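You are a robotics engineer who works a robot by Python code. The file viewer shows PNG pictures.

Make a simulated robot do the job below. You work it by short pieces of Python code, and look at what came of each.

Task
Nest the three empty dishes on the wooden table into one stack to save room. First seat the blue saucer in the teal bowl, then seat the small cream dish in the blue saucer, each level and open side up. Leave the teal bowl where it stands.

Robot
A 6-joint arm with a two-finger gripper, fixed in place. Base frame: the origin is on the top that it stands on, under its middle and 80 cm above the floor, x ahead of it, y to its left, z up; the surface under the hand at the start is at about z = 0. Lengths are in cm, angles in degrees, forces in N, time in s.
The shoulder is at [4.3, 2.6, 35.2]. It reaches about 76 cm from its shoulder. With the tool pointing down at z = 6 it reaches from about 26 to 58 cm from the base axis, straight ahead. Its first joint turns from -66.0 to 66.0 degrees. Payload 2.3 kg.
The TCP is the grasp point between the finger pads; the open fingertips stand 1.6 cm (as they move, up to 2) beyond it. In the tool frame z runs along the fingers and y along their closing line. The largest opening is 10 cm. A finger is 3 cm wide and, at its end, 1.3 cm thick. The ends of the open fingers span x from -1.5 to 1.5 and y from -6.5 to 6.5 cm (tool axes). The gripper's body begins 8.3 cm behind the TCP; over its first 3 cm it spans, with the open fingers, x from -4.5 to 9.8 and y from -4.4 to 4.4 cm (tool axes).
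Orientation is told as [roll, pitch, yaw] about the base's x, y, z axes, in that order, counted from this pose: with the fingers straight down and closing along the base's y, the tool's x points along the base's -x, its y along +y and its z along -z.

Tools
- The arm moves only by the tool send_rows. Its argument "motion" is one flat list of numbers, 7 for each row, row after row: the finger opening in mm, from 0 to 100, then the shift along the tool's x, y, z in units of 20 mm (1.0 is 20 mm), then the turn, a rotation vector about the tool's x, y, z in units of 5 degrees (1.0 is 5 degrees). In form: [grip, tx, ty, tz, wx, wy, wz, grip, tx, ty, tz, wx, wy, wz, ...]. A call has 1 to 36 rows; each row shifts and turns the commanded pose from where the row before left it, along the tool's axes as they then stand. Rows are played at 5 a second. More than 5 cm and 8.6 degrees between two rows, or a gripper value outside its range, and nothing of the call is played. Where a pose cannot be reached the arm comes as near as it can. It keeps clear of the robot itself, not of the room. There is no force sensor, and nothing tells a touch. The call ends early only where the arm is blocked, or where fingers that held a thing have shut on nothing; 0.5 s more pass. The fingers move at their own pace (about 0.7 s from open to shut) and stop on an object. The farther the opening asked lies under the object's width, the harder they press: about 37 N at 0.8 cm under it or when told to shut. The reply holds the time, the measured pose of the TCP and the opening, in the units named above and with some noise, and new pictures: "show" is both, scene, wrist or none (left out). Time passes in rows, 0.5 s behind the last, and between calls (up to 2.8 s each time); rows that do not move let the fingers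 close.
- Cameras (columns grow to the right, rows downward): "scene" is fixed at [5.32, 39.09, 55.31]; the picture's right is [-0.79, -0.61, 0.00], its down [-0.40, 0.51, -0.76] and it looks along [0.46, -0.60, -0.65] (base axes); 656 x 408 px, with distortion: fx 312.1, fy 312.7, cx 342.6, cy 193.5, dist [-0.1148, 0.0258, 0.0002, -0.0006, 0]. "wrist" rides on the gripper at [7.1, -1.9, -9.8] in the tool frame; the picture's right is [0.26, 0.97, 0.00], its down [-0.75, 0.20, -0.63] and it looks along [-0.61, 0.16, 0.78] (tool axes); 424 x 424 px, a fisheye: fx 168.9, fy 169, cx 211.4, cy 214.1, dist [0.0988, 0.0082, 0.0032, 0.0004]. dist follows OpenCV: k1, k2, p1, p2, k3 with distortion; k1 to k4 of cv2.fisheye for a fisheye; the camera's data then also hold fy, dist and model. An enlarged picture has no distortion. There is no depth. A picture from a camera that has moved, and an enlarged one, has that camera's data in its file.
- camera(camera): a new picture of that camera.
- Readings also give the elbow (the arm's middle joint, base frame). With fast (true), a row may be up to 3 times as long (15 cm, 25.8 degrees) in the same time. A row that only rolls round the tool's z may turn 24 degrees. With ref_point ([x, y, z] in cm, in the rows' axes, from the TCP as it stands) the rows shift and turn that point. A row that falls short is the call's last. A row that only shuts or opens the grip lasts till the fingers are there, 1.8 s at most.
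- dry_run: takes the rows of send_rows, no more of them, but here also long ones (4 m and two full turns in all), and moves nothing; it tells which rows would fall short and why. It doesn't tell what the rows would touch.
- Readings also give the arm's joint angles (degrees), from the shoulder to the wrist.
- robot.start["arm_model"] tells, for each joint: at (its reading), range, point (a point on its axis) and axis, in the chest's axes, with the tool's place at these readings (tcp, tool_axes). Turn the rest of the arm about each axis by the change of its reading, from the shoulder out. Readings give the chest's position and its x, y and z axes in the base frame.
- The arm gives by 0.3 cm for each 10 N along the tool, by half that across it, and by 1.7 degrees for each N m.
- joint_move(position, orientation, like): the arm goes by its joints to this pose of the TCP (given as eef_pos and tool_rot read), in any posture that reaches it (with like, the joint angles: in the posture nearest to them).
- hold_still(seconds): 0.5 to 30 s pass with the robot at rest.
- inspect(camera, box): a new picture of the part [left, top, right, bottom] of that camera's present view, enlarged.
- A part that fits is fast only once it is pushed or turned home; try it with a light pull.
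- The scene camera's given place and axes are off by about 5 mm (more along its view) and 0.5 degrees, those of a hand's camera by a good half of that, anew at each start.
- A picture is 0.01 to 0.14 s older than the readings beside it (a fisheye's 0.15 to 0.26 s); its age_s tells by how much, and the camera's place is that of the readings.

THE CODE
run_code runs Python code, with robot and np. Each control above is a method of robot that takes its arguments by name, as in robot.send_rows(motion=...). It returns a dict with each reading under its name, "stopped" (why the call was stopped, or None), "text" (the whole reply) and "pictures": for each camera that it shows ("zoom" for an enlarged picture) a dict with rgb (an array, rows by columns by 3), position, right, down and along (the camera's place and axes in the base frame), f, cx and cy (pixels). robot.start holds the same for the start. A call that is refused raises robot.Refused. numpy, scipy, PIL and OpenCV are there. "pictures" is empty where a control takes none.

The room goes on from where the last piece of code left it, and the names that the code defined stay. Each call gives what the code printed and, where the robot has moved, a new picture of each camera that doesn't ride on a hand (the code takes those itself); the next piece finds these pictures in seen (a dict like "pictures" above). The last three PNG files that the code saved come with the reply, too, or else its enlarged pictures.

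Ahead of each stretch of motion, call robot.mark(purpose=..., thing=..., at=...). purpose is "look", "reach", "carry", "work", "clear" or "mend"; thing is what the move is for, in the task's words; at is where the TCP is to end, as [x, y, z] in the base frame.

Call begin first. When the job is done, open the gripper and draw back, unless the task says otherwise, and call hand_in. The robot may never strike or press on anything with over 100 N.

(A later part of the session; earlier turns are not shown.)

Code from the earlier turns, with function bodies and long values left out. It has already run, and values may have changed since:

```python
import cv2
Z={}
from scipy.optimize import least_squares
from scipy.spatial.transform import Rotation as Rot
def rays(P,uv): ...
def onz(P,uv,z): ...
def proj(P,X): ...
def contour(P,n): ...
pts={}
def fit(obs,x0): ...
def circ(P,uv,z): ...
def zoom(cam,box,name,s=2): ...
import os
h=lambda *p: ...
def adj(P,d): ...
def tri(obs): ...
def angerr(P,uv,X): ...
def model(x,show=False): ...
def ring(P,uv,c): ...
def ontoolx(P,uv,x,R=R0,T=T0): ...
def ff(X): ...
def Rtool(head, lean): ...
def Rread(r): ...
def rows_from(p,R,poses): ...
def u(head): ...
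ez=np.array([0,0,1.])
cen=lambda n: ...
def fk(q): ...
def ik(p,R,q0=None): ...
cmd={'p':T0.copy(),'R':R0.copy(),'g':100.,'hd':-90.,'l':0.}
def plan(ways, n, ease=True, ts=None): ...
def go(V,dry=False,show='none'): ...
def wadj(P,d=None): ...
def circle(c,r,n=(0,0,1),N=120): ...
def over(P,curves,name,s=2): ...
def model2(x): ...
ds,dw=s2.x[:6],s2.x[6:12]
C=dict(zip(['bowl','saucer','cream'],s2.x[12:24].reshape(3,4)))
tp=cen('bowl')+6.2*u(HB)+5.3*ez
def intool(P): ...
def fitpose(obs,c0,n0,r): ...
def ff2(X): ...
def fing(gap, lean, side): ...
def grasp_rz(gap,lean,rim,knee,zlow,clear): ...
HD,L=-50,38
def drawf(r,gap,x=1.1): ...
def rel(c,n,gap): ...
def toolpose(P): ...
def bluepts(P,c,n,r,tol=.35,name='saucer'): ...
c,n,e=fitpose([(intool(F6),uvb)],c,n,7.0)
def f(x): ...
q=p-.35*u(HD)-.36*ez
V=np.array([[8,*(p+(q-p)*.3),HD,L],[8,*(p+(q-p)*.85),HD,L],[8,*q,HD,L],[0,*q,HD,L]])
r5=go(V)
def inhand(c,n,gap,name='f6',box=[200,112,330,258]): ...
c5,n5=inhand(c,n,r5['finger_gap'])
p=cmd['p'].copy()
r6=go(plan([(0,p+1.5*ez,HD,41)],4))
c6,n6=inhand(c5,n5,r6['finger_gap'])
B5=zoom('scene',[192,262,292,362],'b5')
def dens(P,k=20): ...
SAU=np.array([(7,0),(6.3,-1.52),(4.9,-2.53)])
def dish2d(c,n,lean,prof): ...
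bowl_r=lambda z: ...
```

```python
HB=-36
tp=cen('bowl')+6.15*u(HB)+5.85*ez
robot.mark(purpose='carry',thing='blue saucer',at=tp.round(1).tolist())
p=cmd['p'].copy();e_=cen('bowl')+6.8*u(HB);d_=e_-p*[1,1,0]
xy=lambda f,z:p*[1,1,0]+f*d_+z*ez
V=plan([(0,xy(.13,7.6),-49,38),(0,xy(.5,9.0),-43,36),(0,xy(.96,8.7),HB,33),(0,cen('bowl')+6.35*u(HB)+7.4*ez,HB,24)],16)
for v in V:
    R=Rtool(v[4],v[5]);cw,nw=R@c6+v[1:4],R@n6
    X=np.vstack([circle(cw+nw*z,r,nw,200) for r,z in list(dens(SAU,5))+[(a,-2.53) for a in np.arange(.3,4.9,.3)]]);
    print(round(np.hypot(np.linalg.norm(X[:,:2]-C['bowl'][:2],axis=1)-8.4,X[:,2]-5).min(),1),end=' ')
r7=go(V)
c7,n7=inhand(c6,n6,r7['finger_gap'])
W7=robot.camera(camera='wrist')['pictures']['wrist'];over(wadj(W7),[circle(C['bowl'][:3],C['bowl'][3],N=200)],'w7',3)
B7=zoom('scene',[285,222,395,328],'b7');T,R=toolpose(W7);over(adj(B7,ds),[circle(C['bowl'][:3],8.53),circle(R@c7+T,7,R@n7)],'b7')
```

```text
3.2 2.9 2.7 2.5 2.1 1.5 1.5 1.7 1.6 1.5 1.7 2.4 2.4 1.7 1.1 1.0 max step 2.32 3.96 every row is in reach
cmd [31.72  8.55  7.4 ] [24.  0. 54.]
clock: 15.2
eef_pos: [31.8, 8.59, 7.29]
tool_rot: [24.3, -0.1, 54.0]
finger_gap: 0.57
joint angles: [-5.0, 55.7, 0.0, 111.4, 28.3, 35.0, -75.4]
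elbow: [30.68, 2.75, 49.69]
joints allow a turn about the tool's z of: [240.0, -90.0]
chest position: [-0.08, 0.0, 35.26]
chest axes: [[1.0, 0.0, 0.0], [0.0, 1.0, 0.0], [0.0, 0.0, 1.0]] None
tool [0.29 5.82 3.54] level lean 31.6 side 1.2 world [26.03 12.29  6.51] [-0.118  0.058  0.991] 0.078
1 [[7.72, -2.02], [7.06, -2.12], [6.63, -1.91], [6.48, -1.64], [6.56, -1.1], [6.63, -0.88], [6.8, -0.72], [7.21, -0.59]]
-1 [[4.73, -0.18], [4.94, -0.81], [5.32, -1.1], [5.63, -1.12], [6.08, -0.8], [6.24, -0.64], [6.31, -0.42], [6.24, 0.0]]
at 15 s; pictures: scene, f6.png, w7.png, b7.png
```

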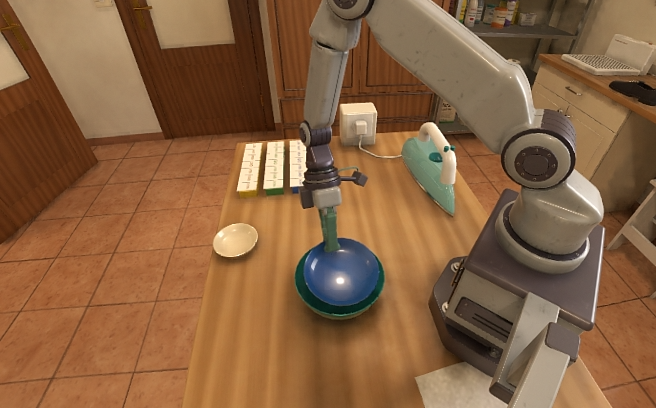

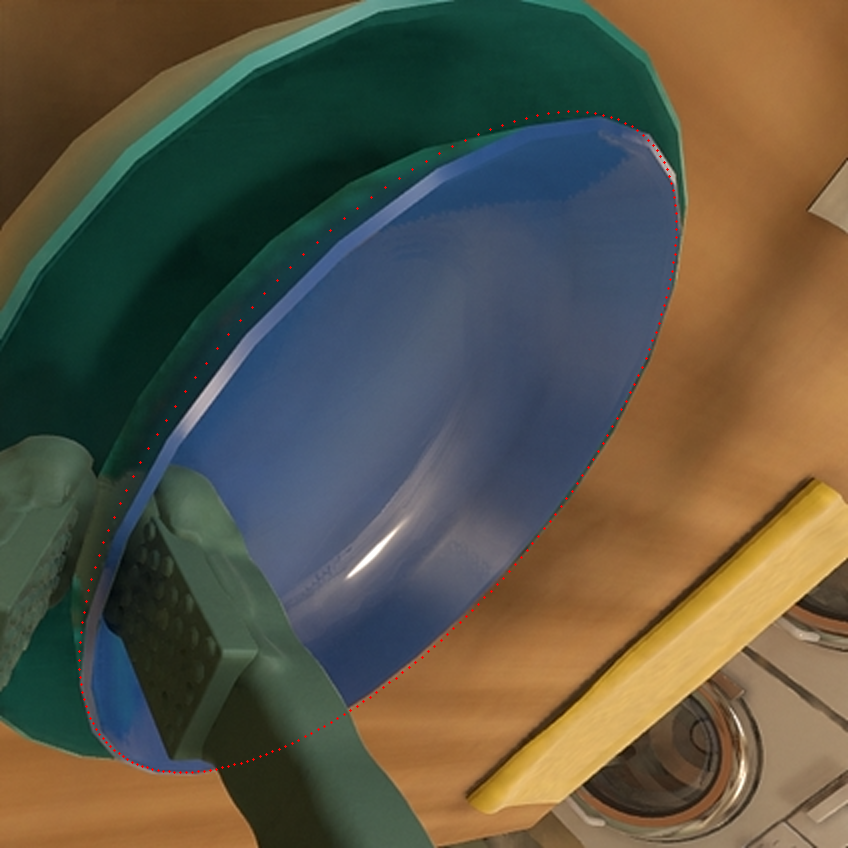

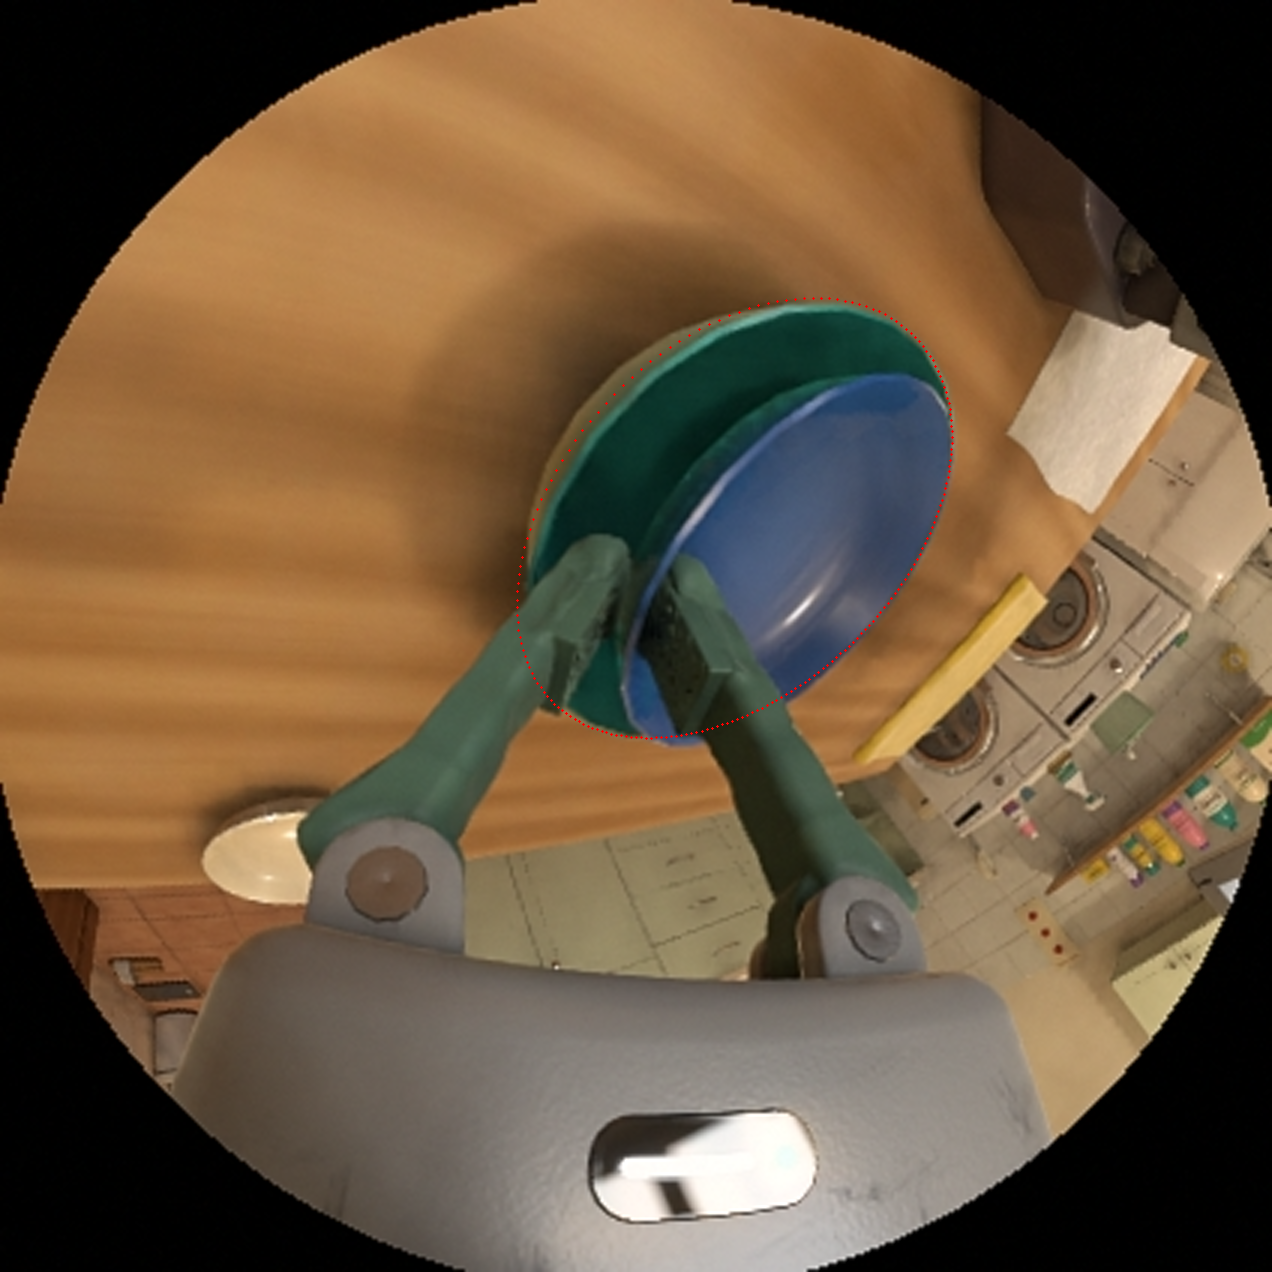

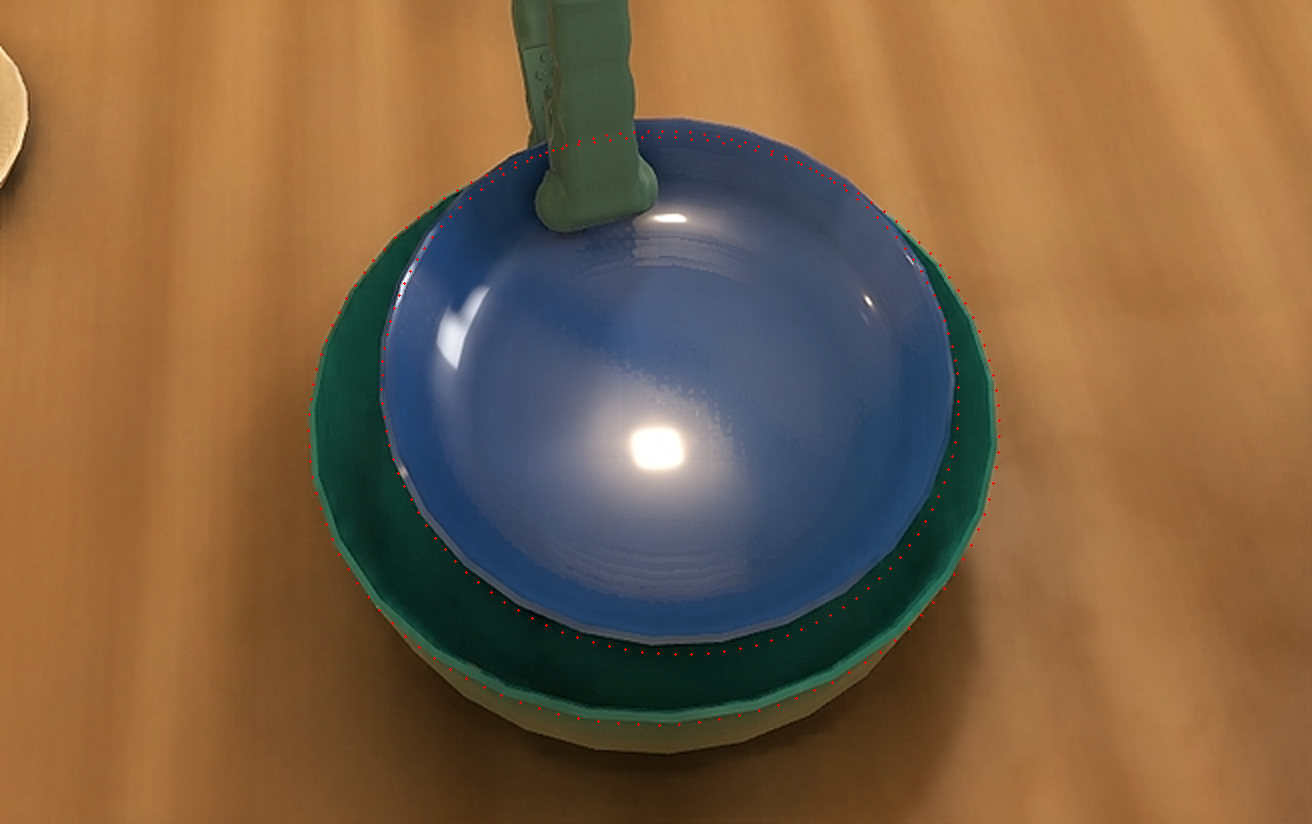

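```python
F7=zoom('wrist',[200,112,330,258],'f6')
uvs=h((215,769),(156,773),(115,760),(90,730),(81,681),(86,619),(106,542),(155,455),(231,353),(330,251),(432,171),(524,128),(597,116),(648,134),(675,173),(682,226),(672,290),(650,358),(620,424),(583,484),(540,541),(495,592),(447,638),(398,678),(350,708))
c7,n7,e=fitpose([(intool(F7),uvs)],c7,n7,7.02);print(c7.round(2),np.degrees(np.arctan2(n7[1],-n7[2])),np.degrees(np.arcsin(n7[0])),e);rel(c7,n7,.57)
uvb=h((23,270),(120,156),(242,60),(359,2),(586,0),(645,53),(677,122),(688,195),(60,755),(0,719))
T7,R7=toolpose(W7)
cb,nb,e=fitpose([(intool(F7),uvb)],R7.T@(C['bowl'][:3]-T7),R7.T@ez,8.53);print('bowl',(R7@cb+T7).round(2),(R7@nb).round(3),e)
for z in(4.9,5.0,5.1,5.2):print(z,circ(wadj(F7),uvb,z),circ(adj(Z['s','bowl'],ds),pts['s','bowl'],z))
print('tcp',T7.round(2),'saucer wrist',(R7@c7+T7).round(2),(R7@n7).round(3))
uvS=h((638,119),(685,118),(743,128),(797,150),(850,184),(892,224),(926,272),(948,325),(956,382),(950,442),(932,500),(898,550),(850,593),(790,625),(724,643),(655,646),(586,636),(521,610),(465,570),(421,520),(394,462),(381,403),(383,342),(398,285),(427,232),(466,187),(515,154))
cs,ns,e=fitpose([(adj(B7,ds),uvS)],R7@c7+T7,R7@n7,7.02);print('scene',cs.round(2),ns.round(3),e)
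cs,ns,e=fitpose([(adj(B7,ds),uvS),(wadj(F7),uvs)],R7@c7+T7,R7@n7,7.02);print('both',cs.round(2),ns.round(3),e)
print('radial,tang',(cs-cen('bowl'))@u(HB),(cs-cen('bowl'))@u(HB+90),'tcp',(T7-cen('bowl'))@u(HB),(T7-cen('bowl'))@u(HB+90))
for lean in(20,19,18,17,16,15,14):
    D=dish2d(c7,n7,lean,SAU);z=.3-D[:,1].min();Dd=dens(D)+[0,z]
    r=(-bowl_r(Dd[:,1])-Dd[:,0]).max();o=[]
    for g in(.57,1.2):
        F=dens(fing(g,lean,1),60)+[r,z];F=F[F[:,1]<5.05];o.append(round((bowl_r(F[:,1])-.1-F[:,0]).min(),2) if len(F) else None)
    print(lean,'tcp',round(r,2),round(z,2),'finger clearance',o,(D+[r,z]).round(2)[[0,2,3,5]].tolist())
os.remove('f6.png')
```

```text
[0.21 5.88 3.46] 31.649007227760865 0.32546044399750756 0.04670266976830245
1 [[7.73, -2.13], [7.07, -2.22], [6.64, -2.01], [6.48, -1.74], [6.57, -1.2], [6.64, -0.98], [6.81, -0.82], [7.21, -0.69]]
-1 [[4.74, -0.28], [4.95, -0.92], [5.33, -1.2], [5.64, -1.22], [6.08, -0.9], [6.25, -0.74], [6.32, -0.52], [6.25, -0.1]]
bowl [26.34 12.51  5.  ] [-0.008 -0.026  1.   ] 0.0198943903103095
4.9 (array([26.42, 12.55,  8.58]), 0.042) (array([26.6 , 12.29,  8.48]), 0.024)
5.0 (array([26.48, 12.42,  8.5 ]), 0.041) (array([26.55, 12.35,  8.46]), 0.024)
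5.1 (array([26.53, 12.3 ,  8.42]), 0.041) (array([26.51, 12.4 ,  8.44]), 0.024)
5.2 (array([26.58, 12.17,  8.34]), 0.04) (array([26.47, 12.46,  8.43]), 0.024)
tcp [31.67  8.55  7.35] saucer wrist [26.06 12.37  6.61] [-0.11   0.069  0.992]
scene [26.22 12.14  6.52] [-0.131  0.089  0.987] 0.02767813316851785
both [26.14 12.26  6.72] [-0.116  0.076  0.99 ] 0.05041224451962401
radial,tang -0.34264587027725163 -0.28285021659814596 tcp 6.313622006171905 -0.022231283862217538
20 tcp 6.13 5.01 finger clearance [np.float64(-0.47), np.float64(-0.76)] [[6.27, 5.18], [4.73, 2.28], [-4.87, 0.3], [-7.44, 2.35]]
19 tcp 6.08 5.2 finger clearance [np.float64(-0.23), np.float64(-0.53)] [[6.23, 5.37], [4.73, 2.45], [-4.83, 0.3], [-7.43, 2.31]]
18 tcp 6.04 5.39 finger clearance [np.float64(-0.06), np.float64(-0.37)] [[6.17, 5.57], [4.73, 2.61], [-4.79, 0.3], [-7.43, 2.26]]
17 tcp 5.99 5.57 finger clearance [np.float64(0.16), np.float64(-0.22)] [[6.13, 5.76], [4.74, 2.78], [-4.74, 0.3], [-7.42, 2.22]]
16 tcp 5.95 5.76 finger clearance [np.float64(0.31), np.float64(-0.01)] [[6.08, 5.95], [4.74, 2.94], [-4.7, 0.3], [-7.4, 2.17]]
15 tcp 5.9 5.95 finger clearance [np.float64(0.46), np.float64(0.13)] [[6.03, 6.13], [4.74, 3.11], [-4.65, 0.3], [-7.39, 2.12]]
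14 tcp 5.84 6.13 finger clearance [np.float64(0.61), np.float64(0.28)] [[5.97, 6.32], [4.73, 3.27], [-4.6, 0.3], [-7.37, 2.07]]
at 15 s; pictures: 065_zoom.png
```

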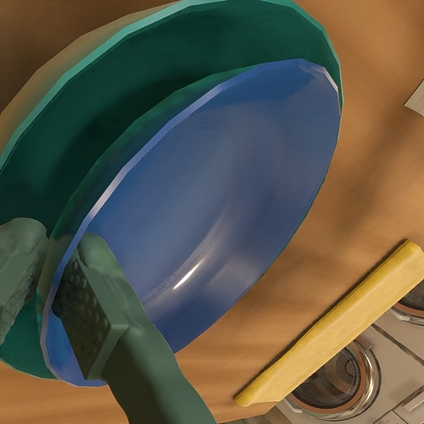

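```python
O_=cen('bowl')+.28*u(HB+90)-.1*u(HB)   # commanded-frame origin of the bowl
tp=O_+6.05*u(HB)+5.8*ez
robot.mark(purpose='carry',thing='blue saucer',at=tp.round(1).tolist())
r8=go(plan([(0,tp,HB,15)],6))
def look(tag):
    W=robot.camera(camera='wrist')['pictures']['wrist'];over(wadj(W),[],'w'+tag,2)
    F=zoom('wrist',[150,108,325,262],'f'+tag);B=zoom('scene',[285,222,395,328],'b'+tag);over(adj(B,ds),[circle(C['bowl'][:3],8.53)],'b'+tag)
    return W,F,B
W8,F8,B8=look('8')
over(intool(F8),[circle(c7,7.02,n7)],'f8')
```

```text
max step 0.4 2.17 every row is in reach
cmd [31.56  9.01  5.8 ] [15.  0. 54.]
clock: 16.7
eef_pos: [31.72, 9.02, 5.78]
tool_rot: [15.1, 0.0, 53.9]
finger_gap: 0.52
joint angles: [-9.1, 54.9, 0.0, 117.4, 30.6, 21.3, -74.7]
elbow: [30.52, 5.05, 50.3]
joints allow a turn about the tool's z of: [250.0, -90.0]
chest position: [-0.08, 0.0, 35.26]
chest axes: [[1.0, 0.0, 0.0], [0.0, 1.0, 0.0], [0.0, 0.0, 1.0]] None
at 17 s; pictures: scene, w8.png, b8.png, f8.png
```

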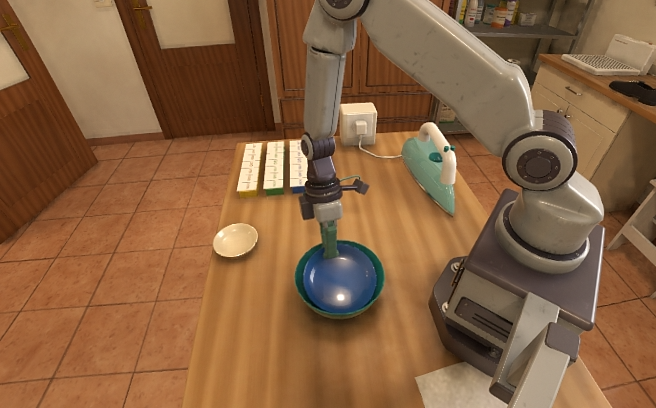

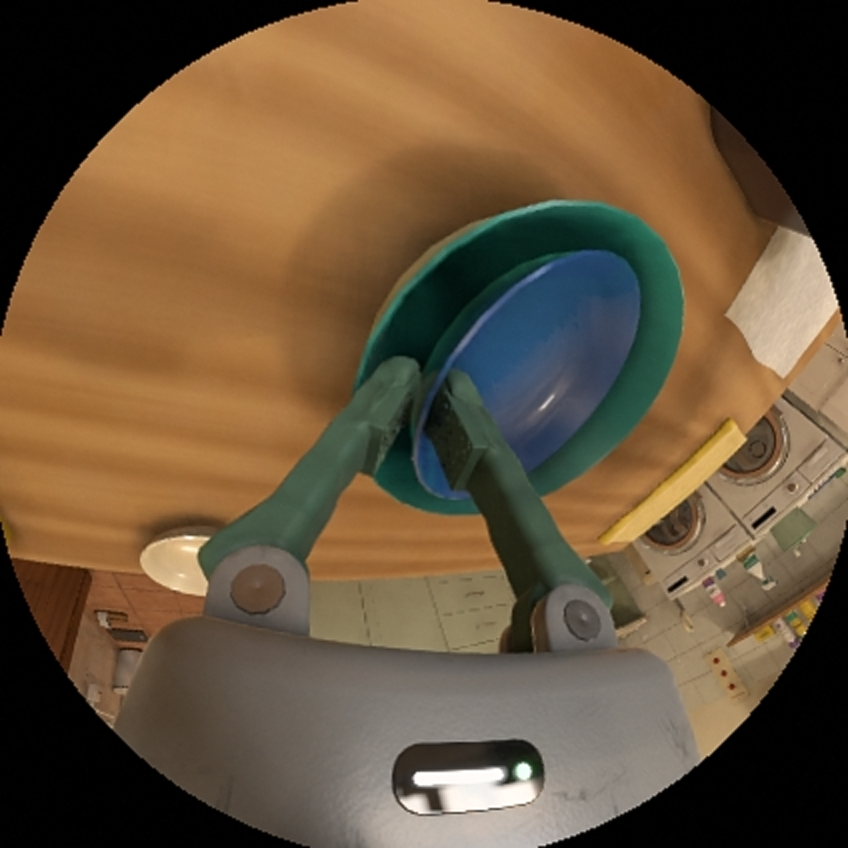

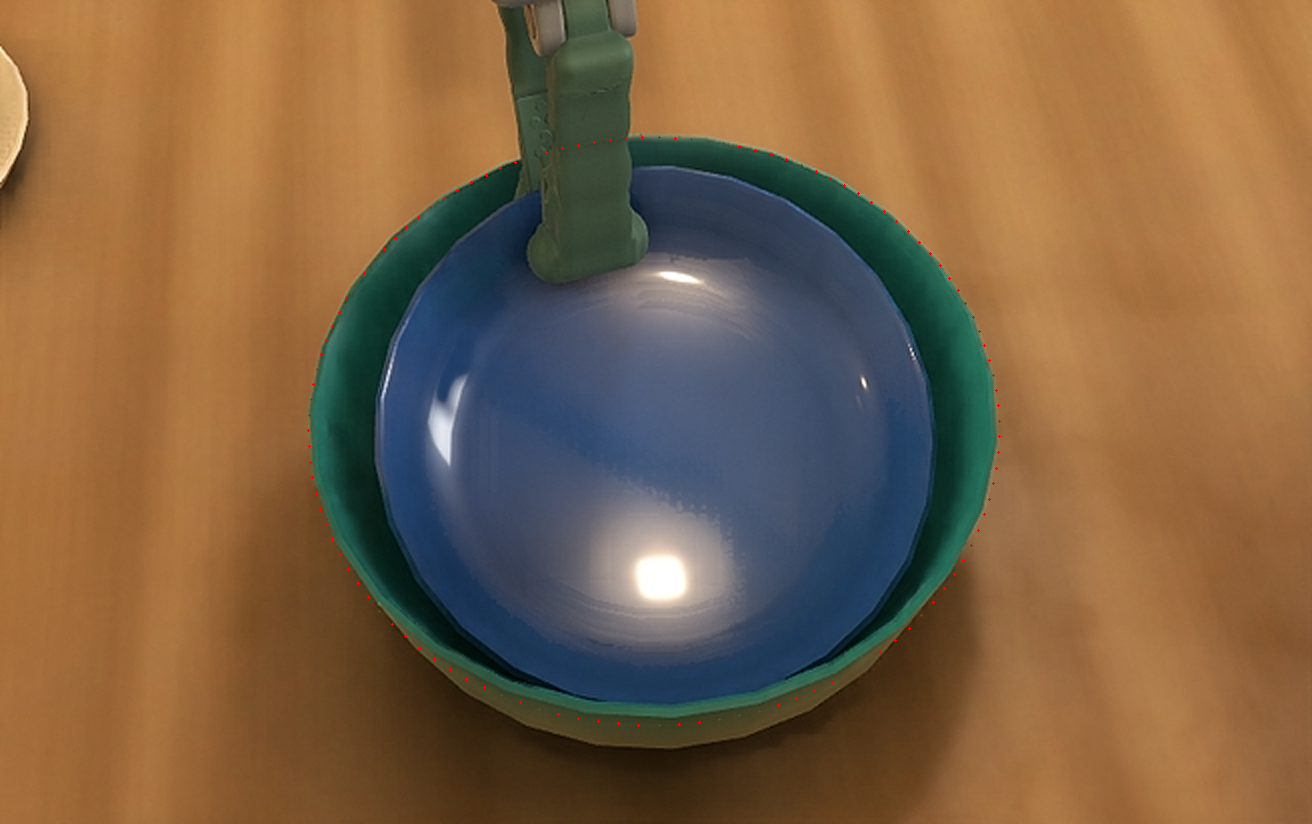

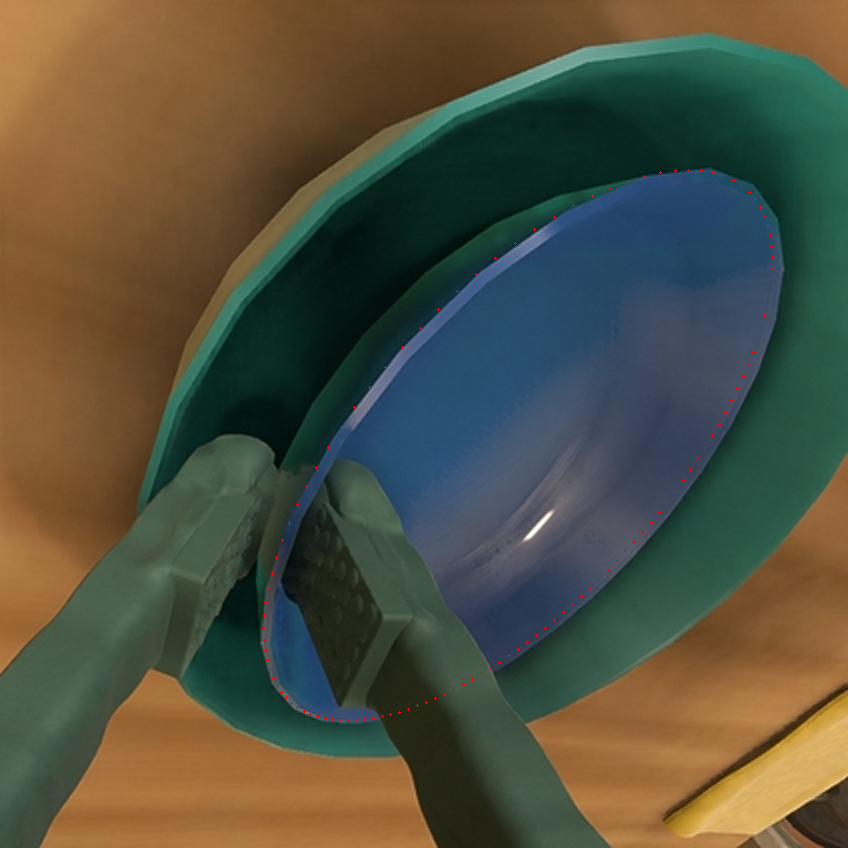

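```python
uvs=h((380,717),(335,722),(303,715),(280,698),(266,671),(261,632),(268,578),(293,510),(336,432),(398,351),(474,276),(558,215),(640,178),(708,168),(753,184),(777,220),(784,268),(775,324),(755,383),(724,441),(686,496),(642,547),(595,594),(545,636),(496,670))
c8,n8,e=fitpose([(intool(F8),uvs)],c7,n7,7.02);print(c8.round(2),np.degrees(np.arctan2(n8[1],-n8[2])),np.degrees(np.arcsin(n8[0])),e);rel(c8,n8,.55)
T8,R8=toolpose(F8);print(T8.round(2),(R8@c8+T8).round(2),(R8@n8).round(3))
uvb=h((137,505),(166,402),(228,293),(323,188),(447,102),(584,46),(708,33),(806,57),(794,527),(738,586),(677,637),(613,682),(550,714),(395,757),(330,757),(272,748),(225,730),(188,698))
for z in(4.9,5.0,5.1):print(z,circ(wadj(F8),uvb,z))
g=lambda P:cv2.cvtColor(P['rgb'],cv2.COLOR_RGB2GRAY).astype(np.float32)
print(B7['f'],B7['cx'],B7['cy'],B8['f'],B8['cx'],B8['cy'])
def bowlnow(B):
    uv=contour(B,'bowl');X=onz(adj(B,ds),uv,5.0);k=np.abs(np.linalg.norm(X[:,:2]-C['bowl'][:2],axis=1)-8.5)<.8
    k&=(X[:,:2]-C['bowl'][:2])@u(129)[:2]<6;return circ(adj(B,ds),uv[k],5.0)
print(bowlnow(Z['s','bowl']),bowlnow(B8))
```

```text
[0.26 5.89 3.23] 30.391086903729853 -0.23692799535046694 0.025972019376251928
1 [[7.66, -2.14], [7.0, -2.26], [6.57, -2.05], [6.41, -1.79], [6.48, -1.24], [6.54, -1.02], [6.71, -0.86], [7.11, -0.72]]
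-1 [[4.65, -0.38], [4.87, -1.01], [5.26, -1.29], [5.57, -1.3], [6.01, -0.97], [6.17, -0.8], [6.23, -0.58], [6.15, -0.16]]
[31.66  9.01  5.89] [26.23 12.62  4.28] [-0.213  0.161  0.964]
4.9 (array([26.8 , 12.16,  8.38]), 0.066)
5.0 (array([26.84, 12.04,  8.3 ]), 0.065)
5.1 (array([26.88, 11.93,  8.21]), 0.065)
1177.3 337.9 -107.7 1177.3 337.9 -107.7
(array([26.56, 12.33,  8.45]), 0.021) (array([26.62, 12.26,  8.44]), 0.194)
at 17 s; pictures: none, as the robot has not moved
```

```python
def rmax(gap,lean,z):
    F=dens(fing(gap,lean,1),60)+[0,z];F=F[F[:,1]<5.05];return (bowl_r(F[:,1])-F[:,0]).min() if len(F) else 9
k0=rmax(.52,15,5.8)-6.05;print(k0)
seq=[(12,12,5.85),(12,8.5,5.8),(12,5.5,5.75),(12,4,5.75),(12,4,6.0),(12,4,6.3),(12,4,6.7),(12,4,7.2)]
V=[]
for g_,l,z in seq:
    r=min(rmax(1.25,l,z)-k0-.03,6.3);V.append([g_,*(O_+r*u(HB)+z*ez),HB,l]);print(g_,l,z,round(r,2),(fing(1.25,l,1)[7]+[r,z]).round(2),(fing(1.25,l,-1)[7]+[r,z]).round(2),ik(O_+r*u(HB)+z*ez,Rtool(HB,l),r8['joint angles'])[0])
V=np.array(V);go(V,dry=True)
```

```text
0.3752978478125053
12 12 5.85 5.66 [6.01 4.71] [4.87 4.96] [-10.8  54.    0.  120.5  32.7  16.3 -75.5]
12 8.5 5.8 5.65 [6.07 4.69] [4.92 4.86] [-12.4  53.3   0.  122.8  33.7  11.5 -75.2]
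12 5.5 5.75 5.61 [6.09 4.66] [4.93 4.77] [-13.8  52.9   0.  124.7  35.2   7.3 -75.4]
12 4 5.75 5.63 [6.14 4.67] [4.97 4.76] [-14.5  52.7   0.  125.6  35.9   5.3 -75.4]
12 4 6.0 5.69 [6.2  4.92] [5.04 5.01] [-14.4  52.2   0.  125.7  33.3   5.6 -72.8]
12 4 6.3 5.79 [6.3  5.22] [5.14 5.31] [-14.3  51.5   0.  125.7  30.3   6.1 -69.9]
12 4 6.7 6.14 [6.65 5.62] [5.49 5.71] [-13.8  50.8   0.  125.4  25.8   7.  -65.8]
12 4 7.2 6.3 [6.81 6.12] [5.65 6.21] [-13.6  49.8   0.  125.5  22.7   7.9 -62.9]
max step 0.53 3.5 every row is in reach
at 17 s; pictures: scene
```

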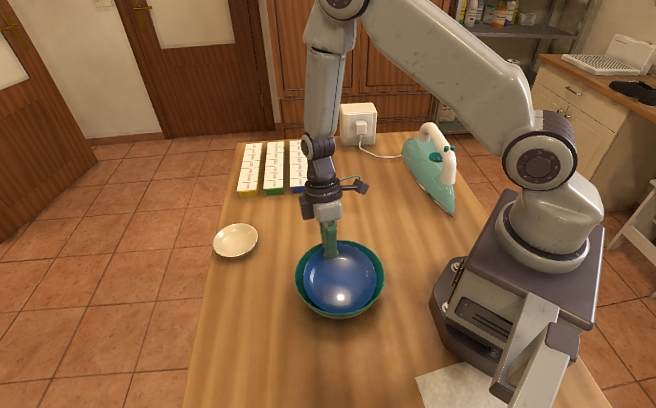

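```python
tt=np.radians(np.arange(60,-141,-20))
FO=np.vstack([[(2,.92),(8.75,.93)],np.stack([8.82+.65*np.cos(tt),.65*np.sin(tt)],1),[(8.15,-.47),(5.4,-.47)]])
def fing(gap,lean,side):
    th=np.arcsin((gap/2+.65-3.18)/8.82);y=side*(3.18+FO[:,0]*np.sin(th)+FO[:,1]*np.cos(th));z=-7.47+FO[:,0]*np.cos(th)-FO[:,1]*np.sin(th)
    a=np.radians(lean);return np.stack([y*np.cos(a)-z*np.sin(a),-y*np.sin(a)-z*np.cos(a)],1)
seq=[(10,13,5.85,5.9),(10,12,5.88,6.1),(10,12,6.02,6.35),(10,12,6.22,6.65),(14,12,6.4,7.2),(14,13,6.9,8.1),(14,14,7.4,8.7)]
V=np.array([[g_,*(O_+r*u(HB)+z*ez),HB,l] for g_,l,r,z in seq])
robot.mark(purpose='clear',thing='blue saucer',at=V[-1,1:4].round(1).tolist())
r9=go(V,show='wrist');W9=r9['pictures']['wrist'];over(wadj(W9),[],'w9',2)
HC,LC=-85,30
C['cream'][2]=1.8
gpc=cen('cream')+4.95*u(HC)+2.3*ez
if r9['stopped'] is None:
    robot.mark(purpose='reach',thing='small cream dish',at=gpc.round(1).tolist())
    pre=gpc+1.6*u(HC)+3*ez
    V=plan([(14,(cmd['p']+pre)/2*[1,1,0]+9*ez,-62,23),(14,pre,HC,LC)],11)
    r10=go(V)
B10=zoom('scene',[285,222,395,328],'b10');over(adj(B10,ds),[circle(C['bowl'][:3],8.53)],'b10')
F10=zoom('wrist',[190,135,300,240],'f10');over(wadj(F10),[circle(C['cream'][:3],5.02)],'f10')
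```

```text
max step 1.03 2.0 every row is in reach
cmd [32.65  8.22  8.7 ] [14.  0. 54.]
clock: 18.4
eef_pos: [32.85, 8.13, 8.67]
tool_rot: [13.9, -0.3, 54.0]
finger_gap: 1.4
joint angles: [-7.8, 49.7, 0.0, 117.6, 24.2, 24.6, -69.3]
elbow: [29.12, 3.93, 52.47]
joints allow a turn about the tool's z of: [240.0, -100.0]
chest position: [-0.08, 0.0, 35.26]
chest axes: [[1.0, 0.0, 0.0], [0.0, 1.0, 0.0], [0.0, 0.0, 1.0]] None
max step 2.76 7.06 every row is in reach
cmd [52.69 11.16  5.3 ] [30.  0.  5.]
clock: 21.0
eef_pos: [52.78, 11.24, 5.14]
tool_rot: [30.1, 0.1, 5.0]
finger_gap: 1.4
joint angles: [-0.6, 78.1, 0.0, 56.6, 37.7, 54.6, -29.2]
elbow: [34.57, 0.37, 38.78]
joints allow a turn about the tool's z of: [200.0, -140.0]
chest position: [-0.08, 0.0, 35.26]
chest axes: [[1.0, 0.0, 0.0], [0.0, 1.0, 0.0], [0.0, 0.0, 1.0]] None
at 21 s; pictures: scene, w9.png, b10.png, f10.png
```

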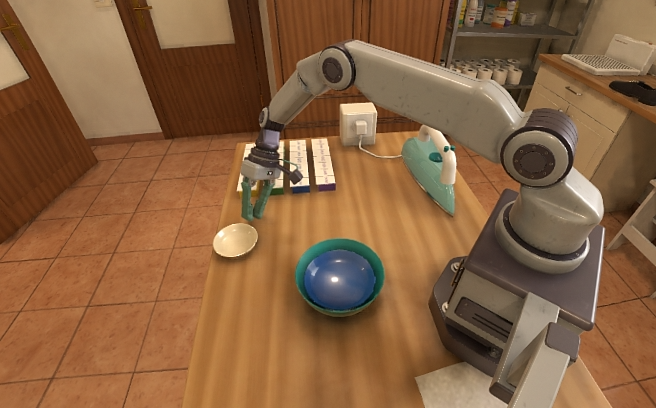

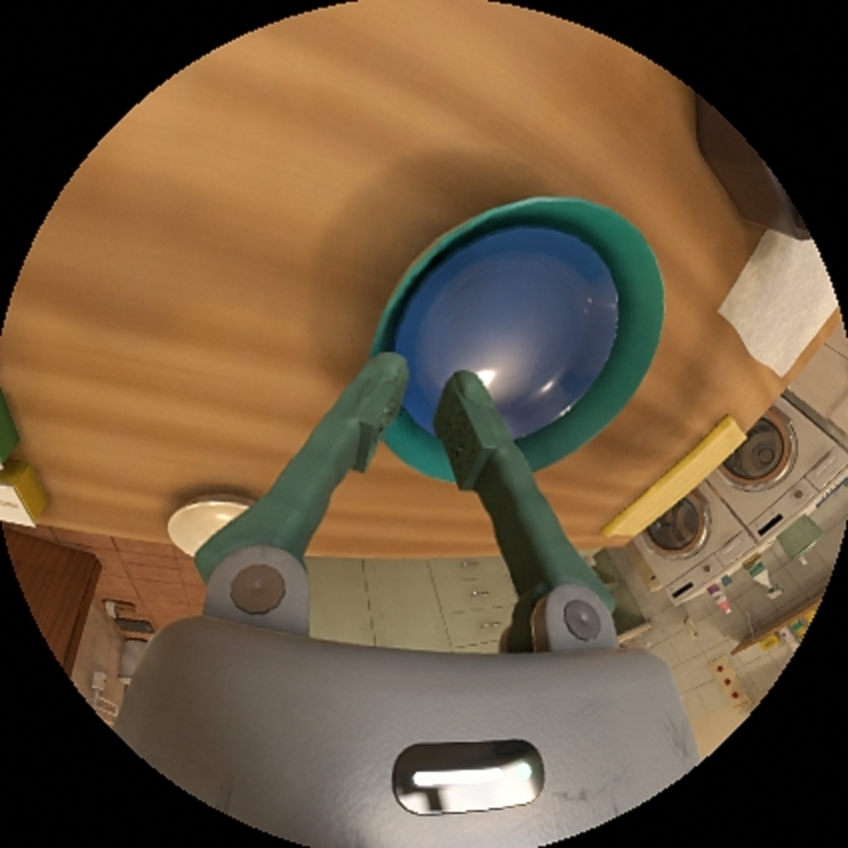

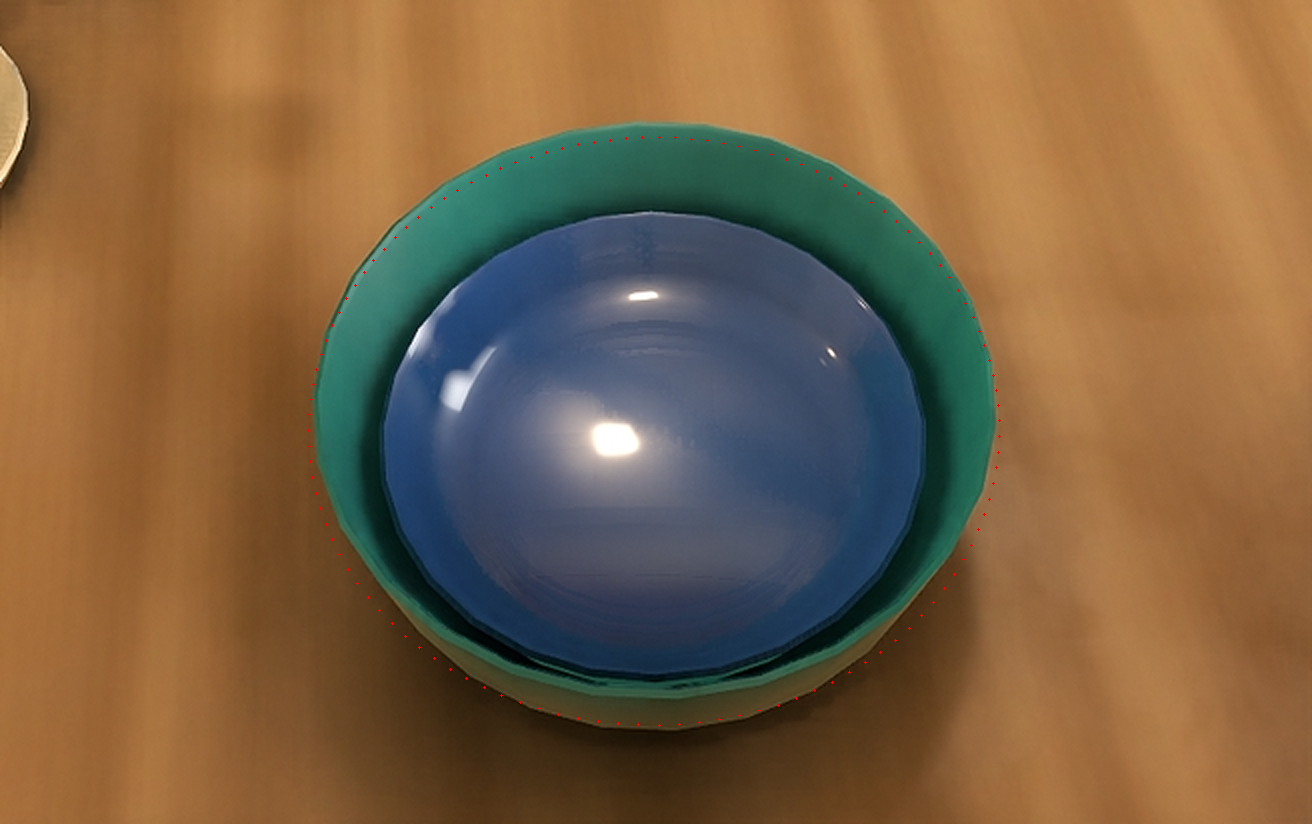

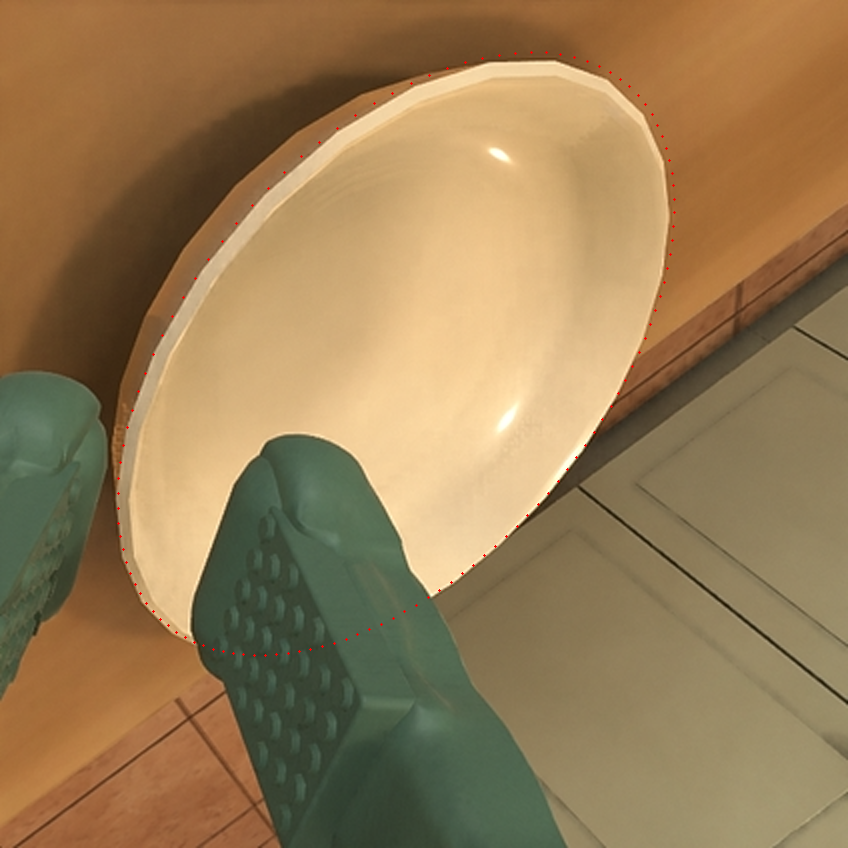

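```python
uvB=h((640,122),(706,125),(771,138),(835,163),(891,200),(937,247),(971,302),(991,362),(996,425),(983,494),(953,554),(907,609),(848,653),(772,684),(690,699),(604,697),(519,676),(445,641),(385,591),(342,533),(320,470),(314,399),(327,335),(353,274),(394,223),(446,181),(505,150),(570,130))
print('bowl',circ(adj(B10,ds),uvB,5.0))
uvS=h((652,211),(706,215),(758,229),(806,254),(850,287),(886,330),(911,378),(925,430),(923,485),(906,540),(875,588),(830,630),(773,660),(708,677),(642,680),(573,671),(512,648),(459,612),(418,567),(392,516),(382,462),(385,410),(402,358),(433,312),(473,272),(520,241),(570,222))
cs,ns,e=fitpose([(adj(B10,ds),uvS)],[27,11.8,2.8],ez,7.02);print('saucer',cs.round(2),ns.round(3),e)
for z in(2.6,2.8,3.0,3.2):print(z,circ(adj(B10,ds),uvS,z),circ(wadj(W9),h((395,345),(405,315),(430,278),(465,246),(500,230),(535,226),(570,233),(600,255),(616,290),(618,325),(605,365),(580,402),(548,425),(518,438),(430,434),(408,415)),z))
uvC=h((193,642),(170,630),(142,602),(123,560),(118,502),(128,429),(154,350),(198,271),(257,199),(326,137),(404,90),(486,63),(555,60),(607,78),(643,114),(664,162),(670,216),(664,274),(649,332),(626,386),(597,436),(564,481),(526,522),(488,559),(445,590))
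T10,R10=toolpose(F10)
cc,nc,e=fitpose([(intool(F10),uvC)],R10.T@(C['cream'][:3]-T10),R10.T@ez,5.02);print('cream',(R10@cc+T10).round(2),(R10@nc).round(3),e,'tcp',T10.round(2))
print(fit([(wadj(F10),uvC),(adj(Z['s','cream'],ds),pts['s','cream']),(adj(Z['w','cream'],dw),pts['w','cream'])],C['cream']))
for z in(1.6,1.7,1.8,1.9):print(z,circ(wadj(F10),uvC,z))
ring(wadj(F10),h((121,385),(147,315),(186,249),(234,189),(295,135),(366,94)),np.r_[circ(wadj(F10),uvC,1.75)[0][:2],0])
```

```text
bowl (array([26.85, 11.88,  8.52]), 0.031)
saucer [27.18 11.51  2.24] [-0.024  0.     1.   ] 0.03416166866948285
2.6 (array([27.04, 11.7 ,  7.  ]), 0.054) (array([26.81, 12.3 ,  7.15]), 0.072)
2.8 (array([26.96, 11.8 ,  6.98]), 0.054) (array([26.88, 12.13,  7.05]), 0.071)
3.0 (array([26.87, 11.91,  6.95]), 0.054) (array([26.95, 11.97,  6.96]), 0.07)
3.2 (array([26.79, 12.02,  6.92]), 0.053) (array([27.01, 11.81,  6.86]), 0.069)
cream [52.22 17.77  1.74] [-0.009 -0.015  1.   ] 0.016937111233089493 tcp [52.71 11.09  5.21]
(array([52.10634094, 17.70649943,  1.8137278 ,  5.02100142]), np.float64(0.056862868554835286))
1.6 (array([52.32, 17.99,  5.15]), 0.05)
1.7 (array([52.27, 17.86,  5.1 ]), 0.049)
1.8 (array([52.21, 17.74,  5.05]), 0.049)
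1.9 (array([52.16, 17.61,  5.01]), 0.048)
z,r [0.66 4.57] 0.006 r by chord 4.57
at 21 s; pictures: none, as the robot has not moved
```

```python
C['cream'][:3]=[52.17,17.72,1.78];C['bowl0']=C['bowl'].copy();C['bowl'][:3]=[26.85,11.9,5.0];C['saucer'][:3]=[26.92,11.92,2.85]
gpc=cen('cream')+4.9*u(HC)+2.5*ez
robot.mark(purpose='reach',thing='small cream dish',at=gpc.round(1).tolist())
r11=go(plan([(14,gpc,HC,LC)],5))
F11=zoom('wrist',[180,130,310,252],'f11');over(wadj(F11),[circle(C['cream'][:3],5.02)],'f11')
B11=zoom('scene',[205,205,275,265],'b11')
```

```text
max step 0.97 0.0 every row is in reach
cmd [52.6  12.84  2.5 ] [30.  0.  5.]
clock: 22.3
eef_pos: [52.76, 12.89, 2.3]
tool_rot: [30.1, 0.1, 5.0]
finger_gap: 1.4
joint angles: [-2.4, 82.9, 0.0, 52.4, 38.5, 53.2, -28.4]
elbow: [34.72, 1.54, 36.39]
joints allow a turn about the tool's z of: [200.0, -140.0]
chest position: [-0.08, 0.0, 35.26]
chest axes: [[1.0, 0.0, 0.0], [0.0, 1.0, 0.0], [0.0, 0.0, 1.0]] None
at 22 s; pictures: scene, f11.png, b11.png
```

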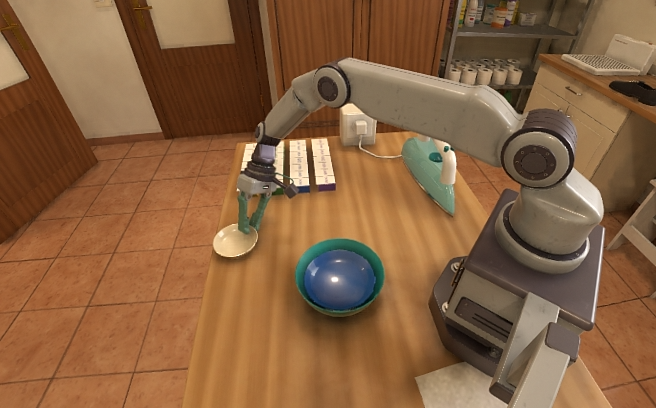

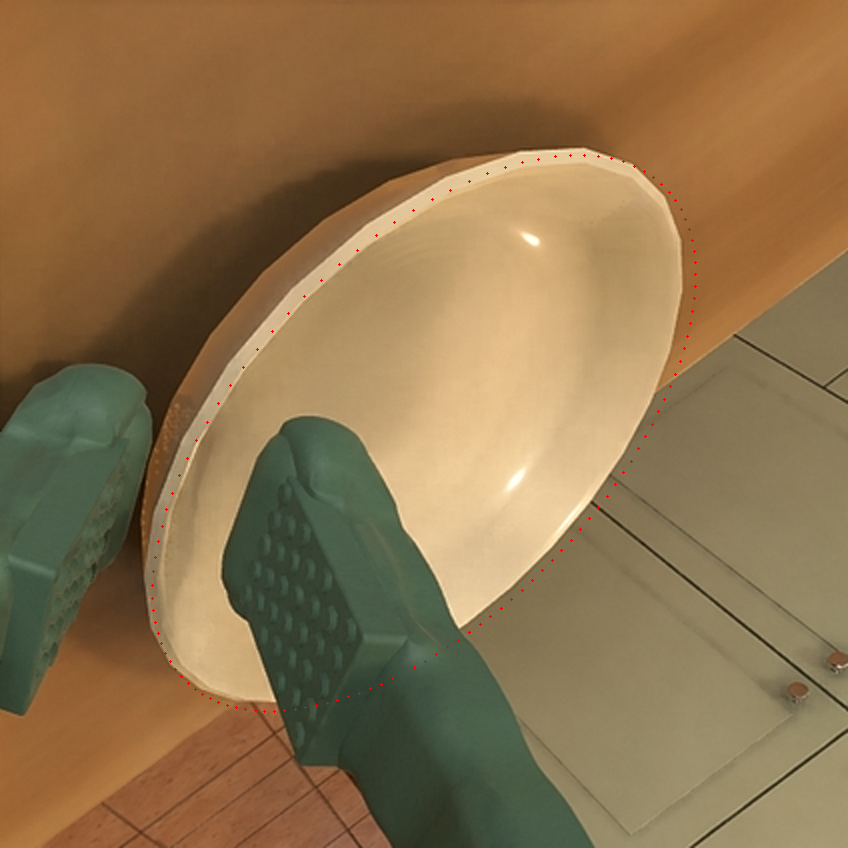

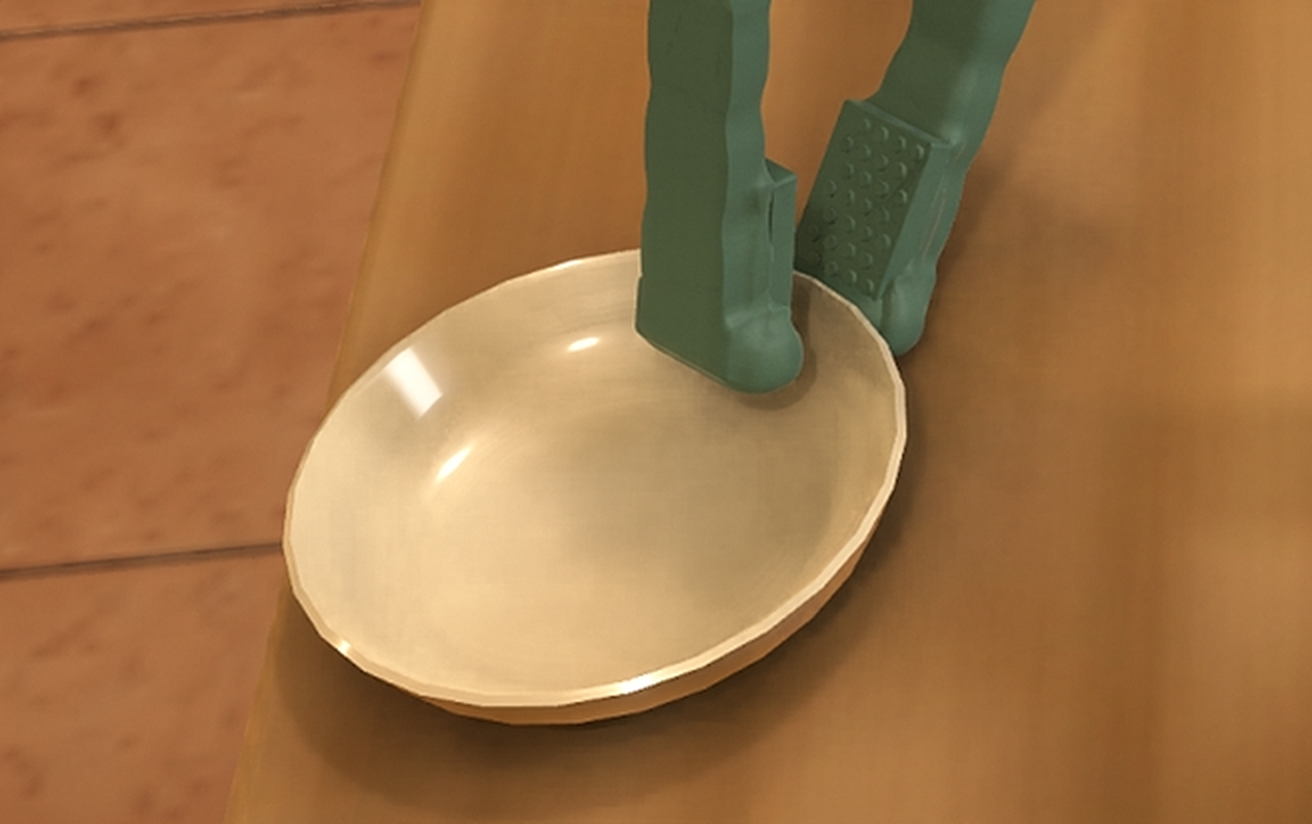

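```python
def tips(c,n,gap):
    th=np.arcsin((gap/2+.65-3.18)/8.82);o=[]
    for sd in(1,-1):
        X=np.array([0,-sd*(gap/2+.65)-.05,-7.47+8.82*np.cos(th)])-c;z=X@n;o.append((round(float(np.linalg.norm(X-z*n)),2),round(float(z),2)))
    print('c',c.round(2),'level lean',np.degrees(np.arctan2(n[1],-n[2])).round(1),'side',np.degrees(np.arcsin(n[0])).round(1),'tip centres outer, inner',o)
uvC=h((275,704),(238,700),(198,689),(168,666),(149,625),(144,567),(154,492),(183,436),(229,365),(290,290),(365,226),(446,177),(522,152),(585,148),(633,164),(664,196),(680,237),(683,286),(675,338),(660,388),(637,438),(609,483),(576,526),(542,563),(505,596),(468,624))
T11,R11=toolpose(F11)
cc,nc,e=fitpose([(intool(F11),np.delete(uvC,6,0))],R11.T@(C['cream'][:3]-T11),R11.T@ez,5.02);print('cream',(R11@cc+T11).round(2),(R11@nc).round(3),e,'tcp',T11.round(2));tips(cc,nc,1.4)
print('saucer grips');tips(np.array([.38,6.14,2.75]),np.array([.021,.388,-.921]),.47);tips(c5,n5,.57);tips(c6,n6,.57);tips(c8,n8,.52)
```

```text
cream [52.18 17.7   1.6 ] [-0.005 -0.011  1.   ] 0.022982873413609137 tcp [52.67 12.77  2.43]
c [0.06 3.89 3.18] level lean 29.2 side 0.5 tip centres outer, inner [(5.6, -0.81), (3.24, 0.5)]
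saucer grips
c [0.38 6.14 2.75] level lean 22.8 side 1.2 tip centres outer, inner [(7.19, -1.18), (5.56, -0.5)]
c [0.22 5.69 3.96] level lean 36.5 side 0.3 tip centres outer, inner [(7.09, -1.64), (5.59, -0.53)]
c [0.21 5.74 3.87] level lean 35.4 side 0.4 tip centres outer, inner [(7.11, -1.6), (5.59, -0.52)]
c [0.26 5.89 3.23] level lean 30.4 side -0.2 tip centres outer, inner [(7.02, -1.58), (5.45, -0.66)]
at 22 s; pictures: none, as the robot has not moved
```

```python
uvCs=h((615,250),(558,263),(500,284),(443,313),(391,350),(347,392),(313,440),(290,491),(283,540),(291,588),(316,631),(356,666),(410,692),(474,705),(543,706),(617,695),(690,674),(757,641),(812,598),(857,549),(887,494),(904,441),(905,388),(891,346),(863,310),(824,282))
def padpt(gap,side,s_,x):
    th=np.arcsin((gap/2+.65-3.18)/8.82);return np.array([x,-side*(3.18+s_*np.sin(th)-.44*np.cos(th)),-7.47+s_*np.cos(th)+.44*np.sin(th)])
pairs=[(h(930,150),h(52,575)),(h(846,101),h(23,715)),(h(876,300),h(133,448)),(h(795,175),h(367,633))]
Rc=Rtool(HC,LC)
def f(x,show=False):
    T,c,r=x[:3],x[3:6],x[6];R=Rot.from_rotvec(np.radians(x[7:10])).as_matrix()@Rc;Pt=intool(F11);P=dict(Pt);P['position']=T+R@Pt['position']
    for k in('right','down','along'):P[k]=R@Pt[k]
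    Ps=adj(B11,ds);o=[(T-[52.7,12.83,2.37])/.2,x[7:10]/.4,[(r-5.02)/.05]]
    for Q,uv in((P,np.delete(uvC,6,0)),(Ps,uvCs)):o.append((np.linalg.norm(onz(Q,uv,c[2])[:,:2]-c[:2],axis=1)-r)/.04)
    for a,b in pairs:
        X=tri([(Ps,a),(P,b)]);o+=[angerr(Q,uv,X)*np.linalg.norm(X-Q['position'])/.03 for Q,uv in((Ps,a),(P,b))]
        Xt=R.T@(X-T);o.append([(abs(Xt[0])-1.06)/.06])
        if show:print(Xt.round(2))
    if show:tips(R.T@(c-T),R.T@ez,1.4)
    return np.concatenate(o)
s3=least_squares(f,[52.7,12.83,2.37,52.17,17.7,1.75,5.02,0,0,0]);print(s3.cost,s3.x.round(2));f(s3.x,True);print(padpt(1.4,1,5.39,1.06),padpt(1.4,1,8.1,1.06))
```

```text
34.499541557425104 [52.54 12.97  2.6  52.   17.74  1.87  4.99 -0.52  0.34 -0.26]
[ 0.9  -1.68 -2.09]
[-1.1  -1.65 -2.2 ]
[ 0.98 -1.    0.59]
[ 1.04  1.63 -2.23]
c [0.14 3.82 3.  ] level lean 29.5 side 0.4 tip centres outer, inner [(5.45, -0.97), (3.1, 0.36)]
[ 1.06       -1.63124167 -2.28858633] [ 1.06       -1.06896276  0.36244035]
at 22 s; pictures: none, as the robot has not moved
```

```python
p=cmd['p'].copy();q=p-.04*u(HC)-.6*ez
robot.mark(purpose='reach',thing='small cream dish',at=q.round(1).tolist())
LC=24
V=np.array([[g_,*(p+(q-p)*f_),HC,30+(LC-30)*k_] for g_,f_,k_ in((8,.3,.4),(8,.7,.85),(8,.9,1),(0,1,1),(0,1,1))])
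r12=go(V)
F12=zoom('wrist',[180,130,310,252],'f12')
B12=zoom('scene',[205,205,275,265],'b12')
```

```text
max step 0.24 2.7 every row is in reach
cmd [52.59 12.88  1.9 ] [24.  0.  5.]
clock: 23.8
eef_pos: [52.76, 12.97, 1.88]
tool_rot: [24.5, -0.3, 5.3]
finger_gap: 0.38
joint angles: [-4.4, 81.8, 0.0, 53.7, 33.0, 49.7, -23.7]
elbow: [34.8, 2.72, 36.86]
joints allow a turn about the tool's z of: [190.0, -150.0]
chest position: [-0.08, 0.0, 35.26]
chest axes: [[1.0, 0.0, 0.0001], [0.0, 1.0, 0.0], [-0.0001, 0.0, 1.0]] None
at 24 s; pictures: scene, f12.png, b12.png
```

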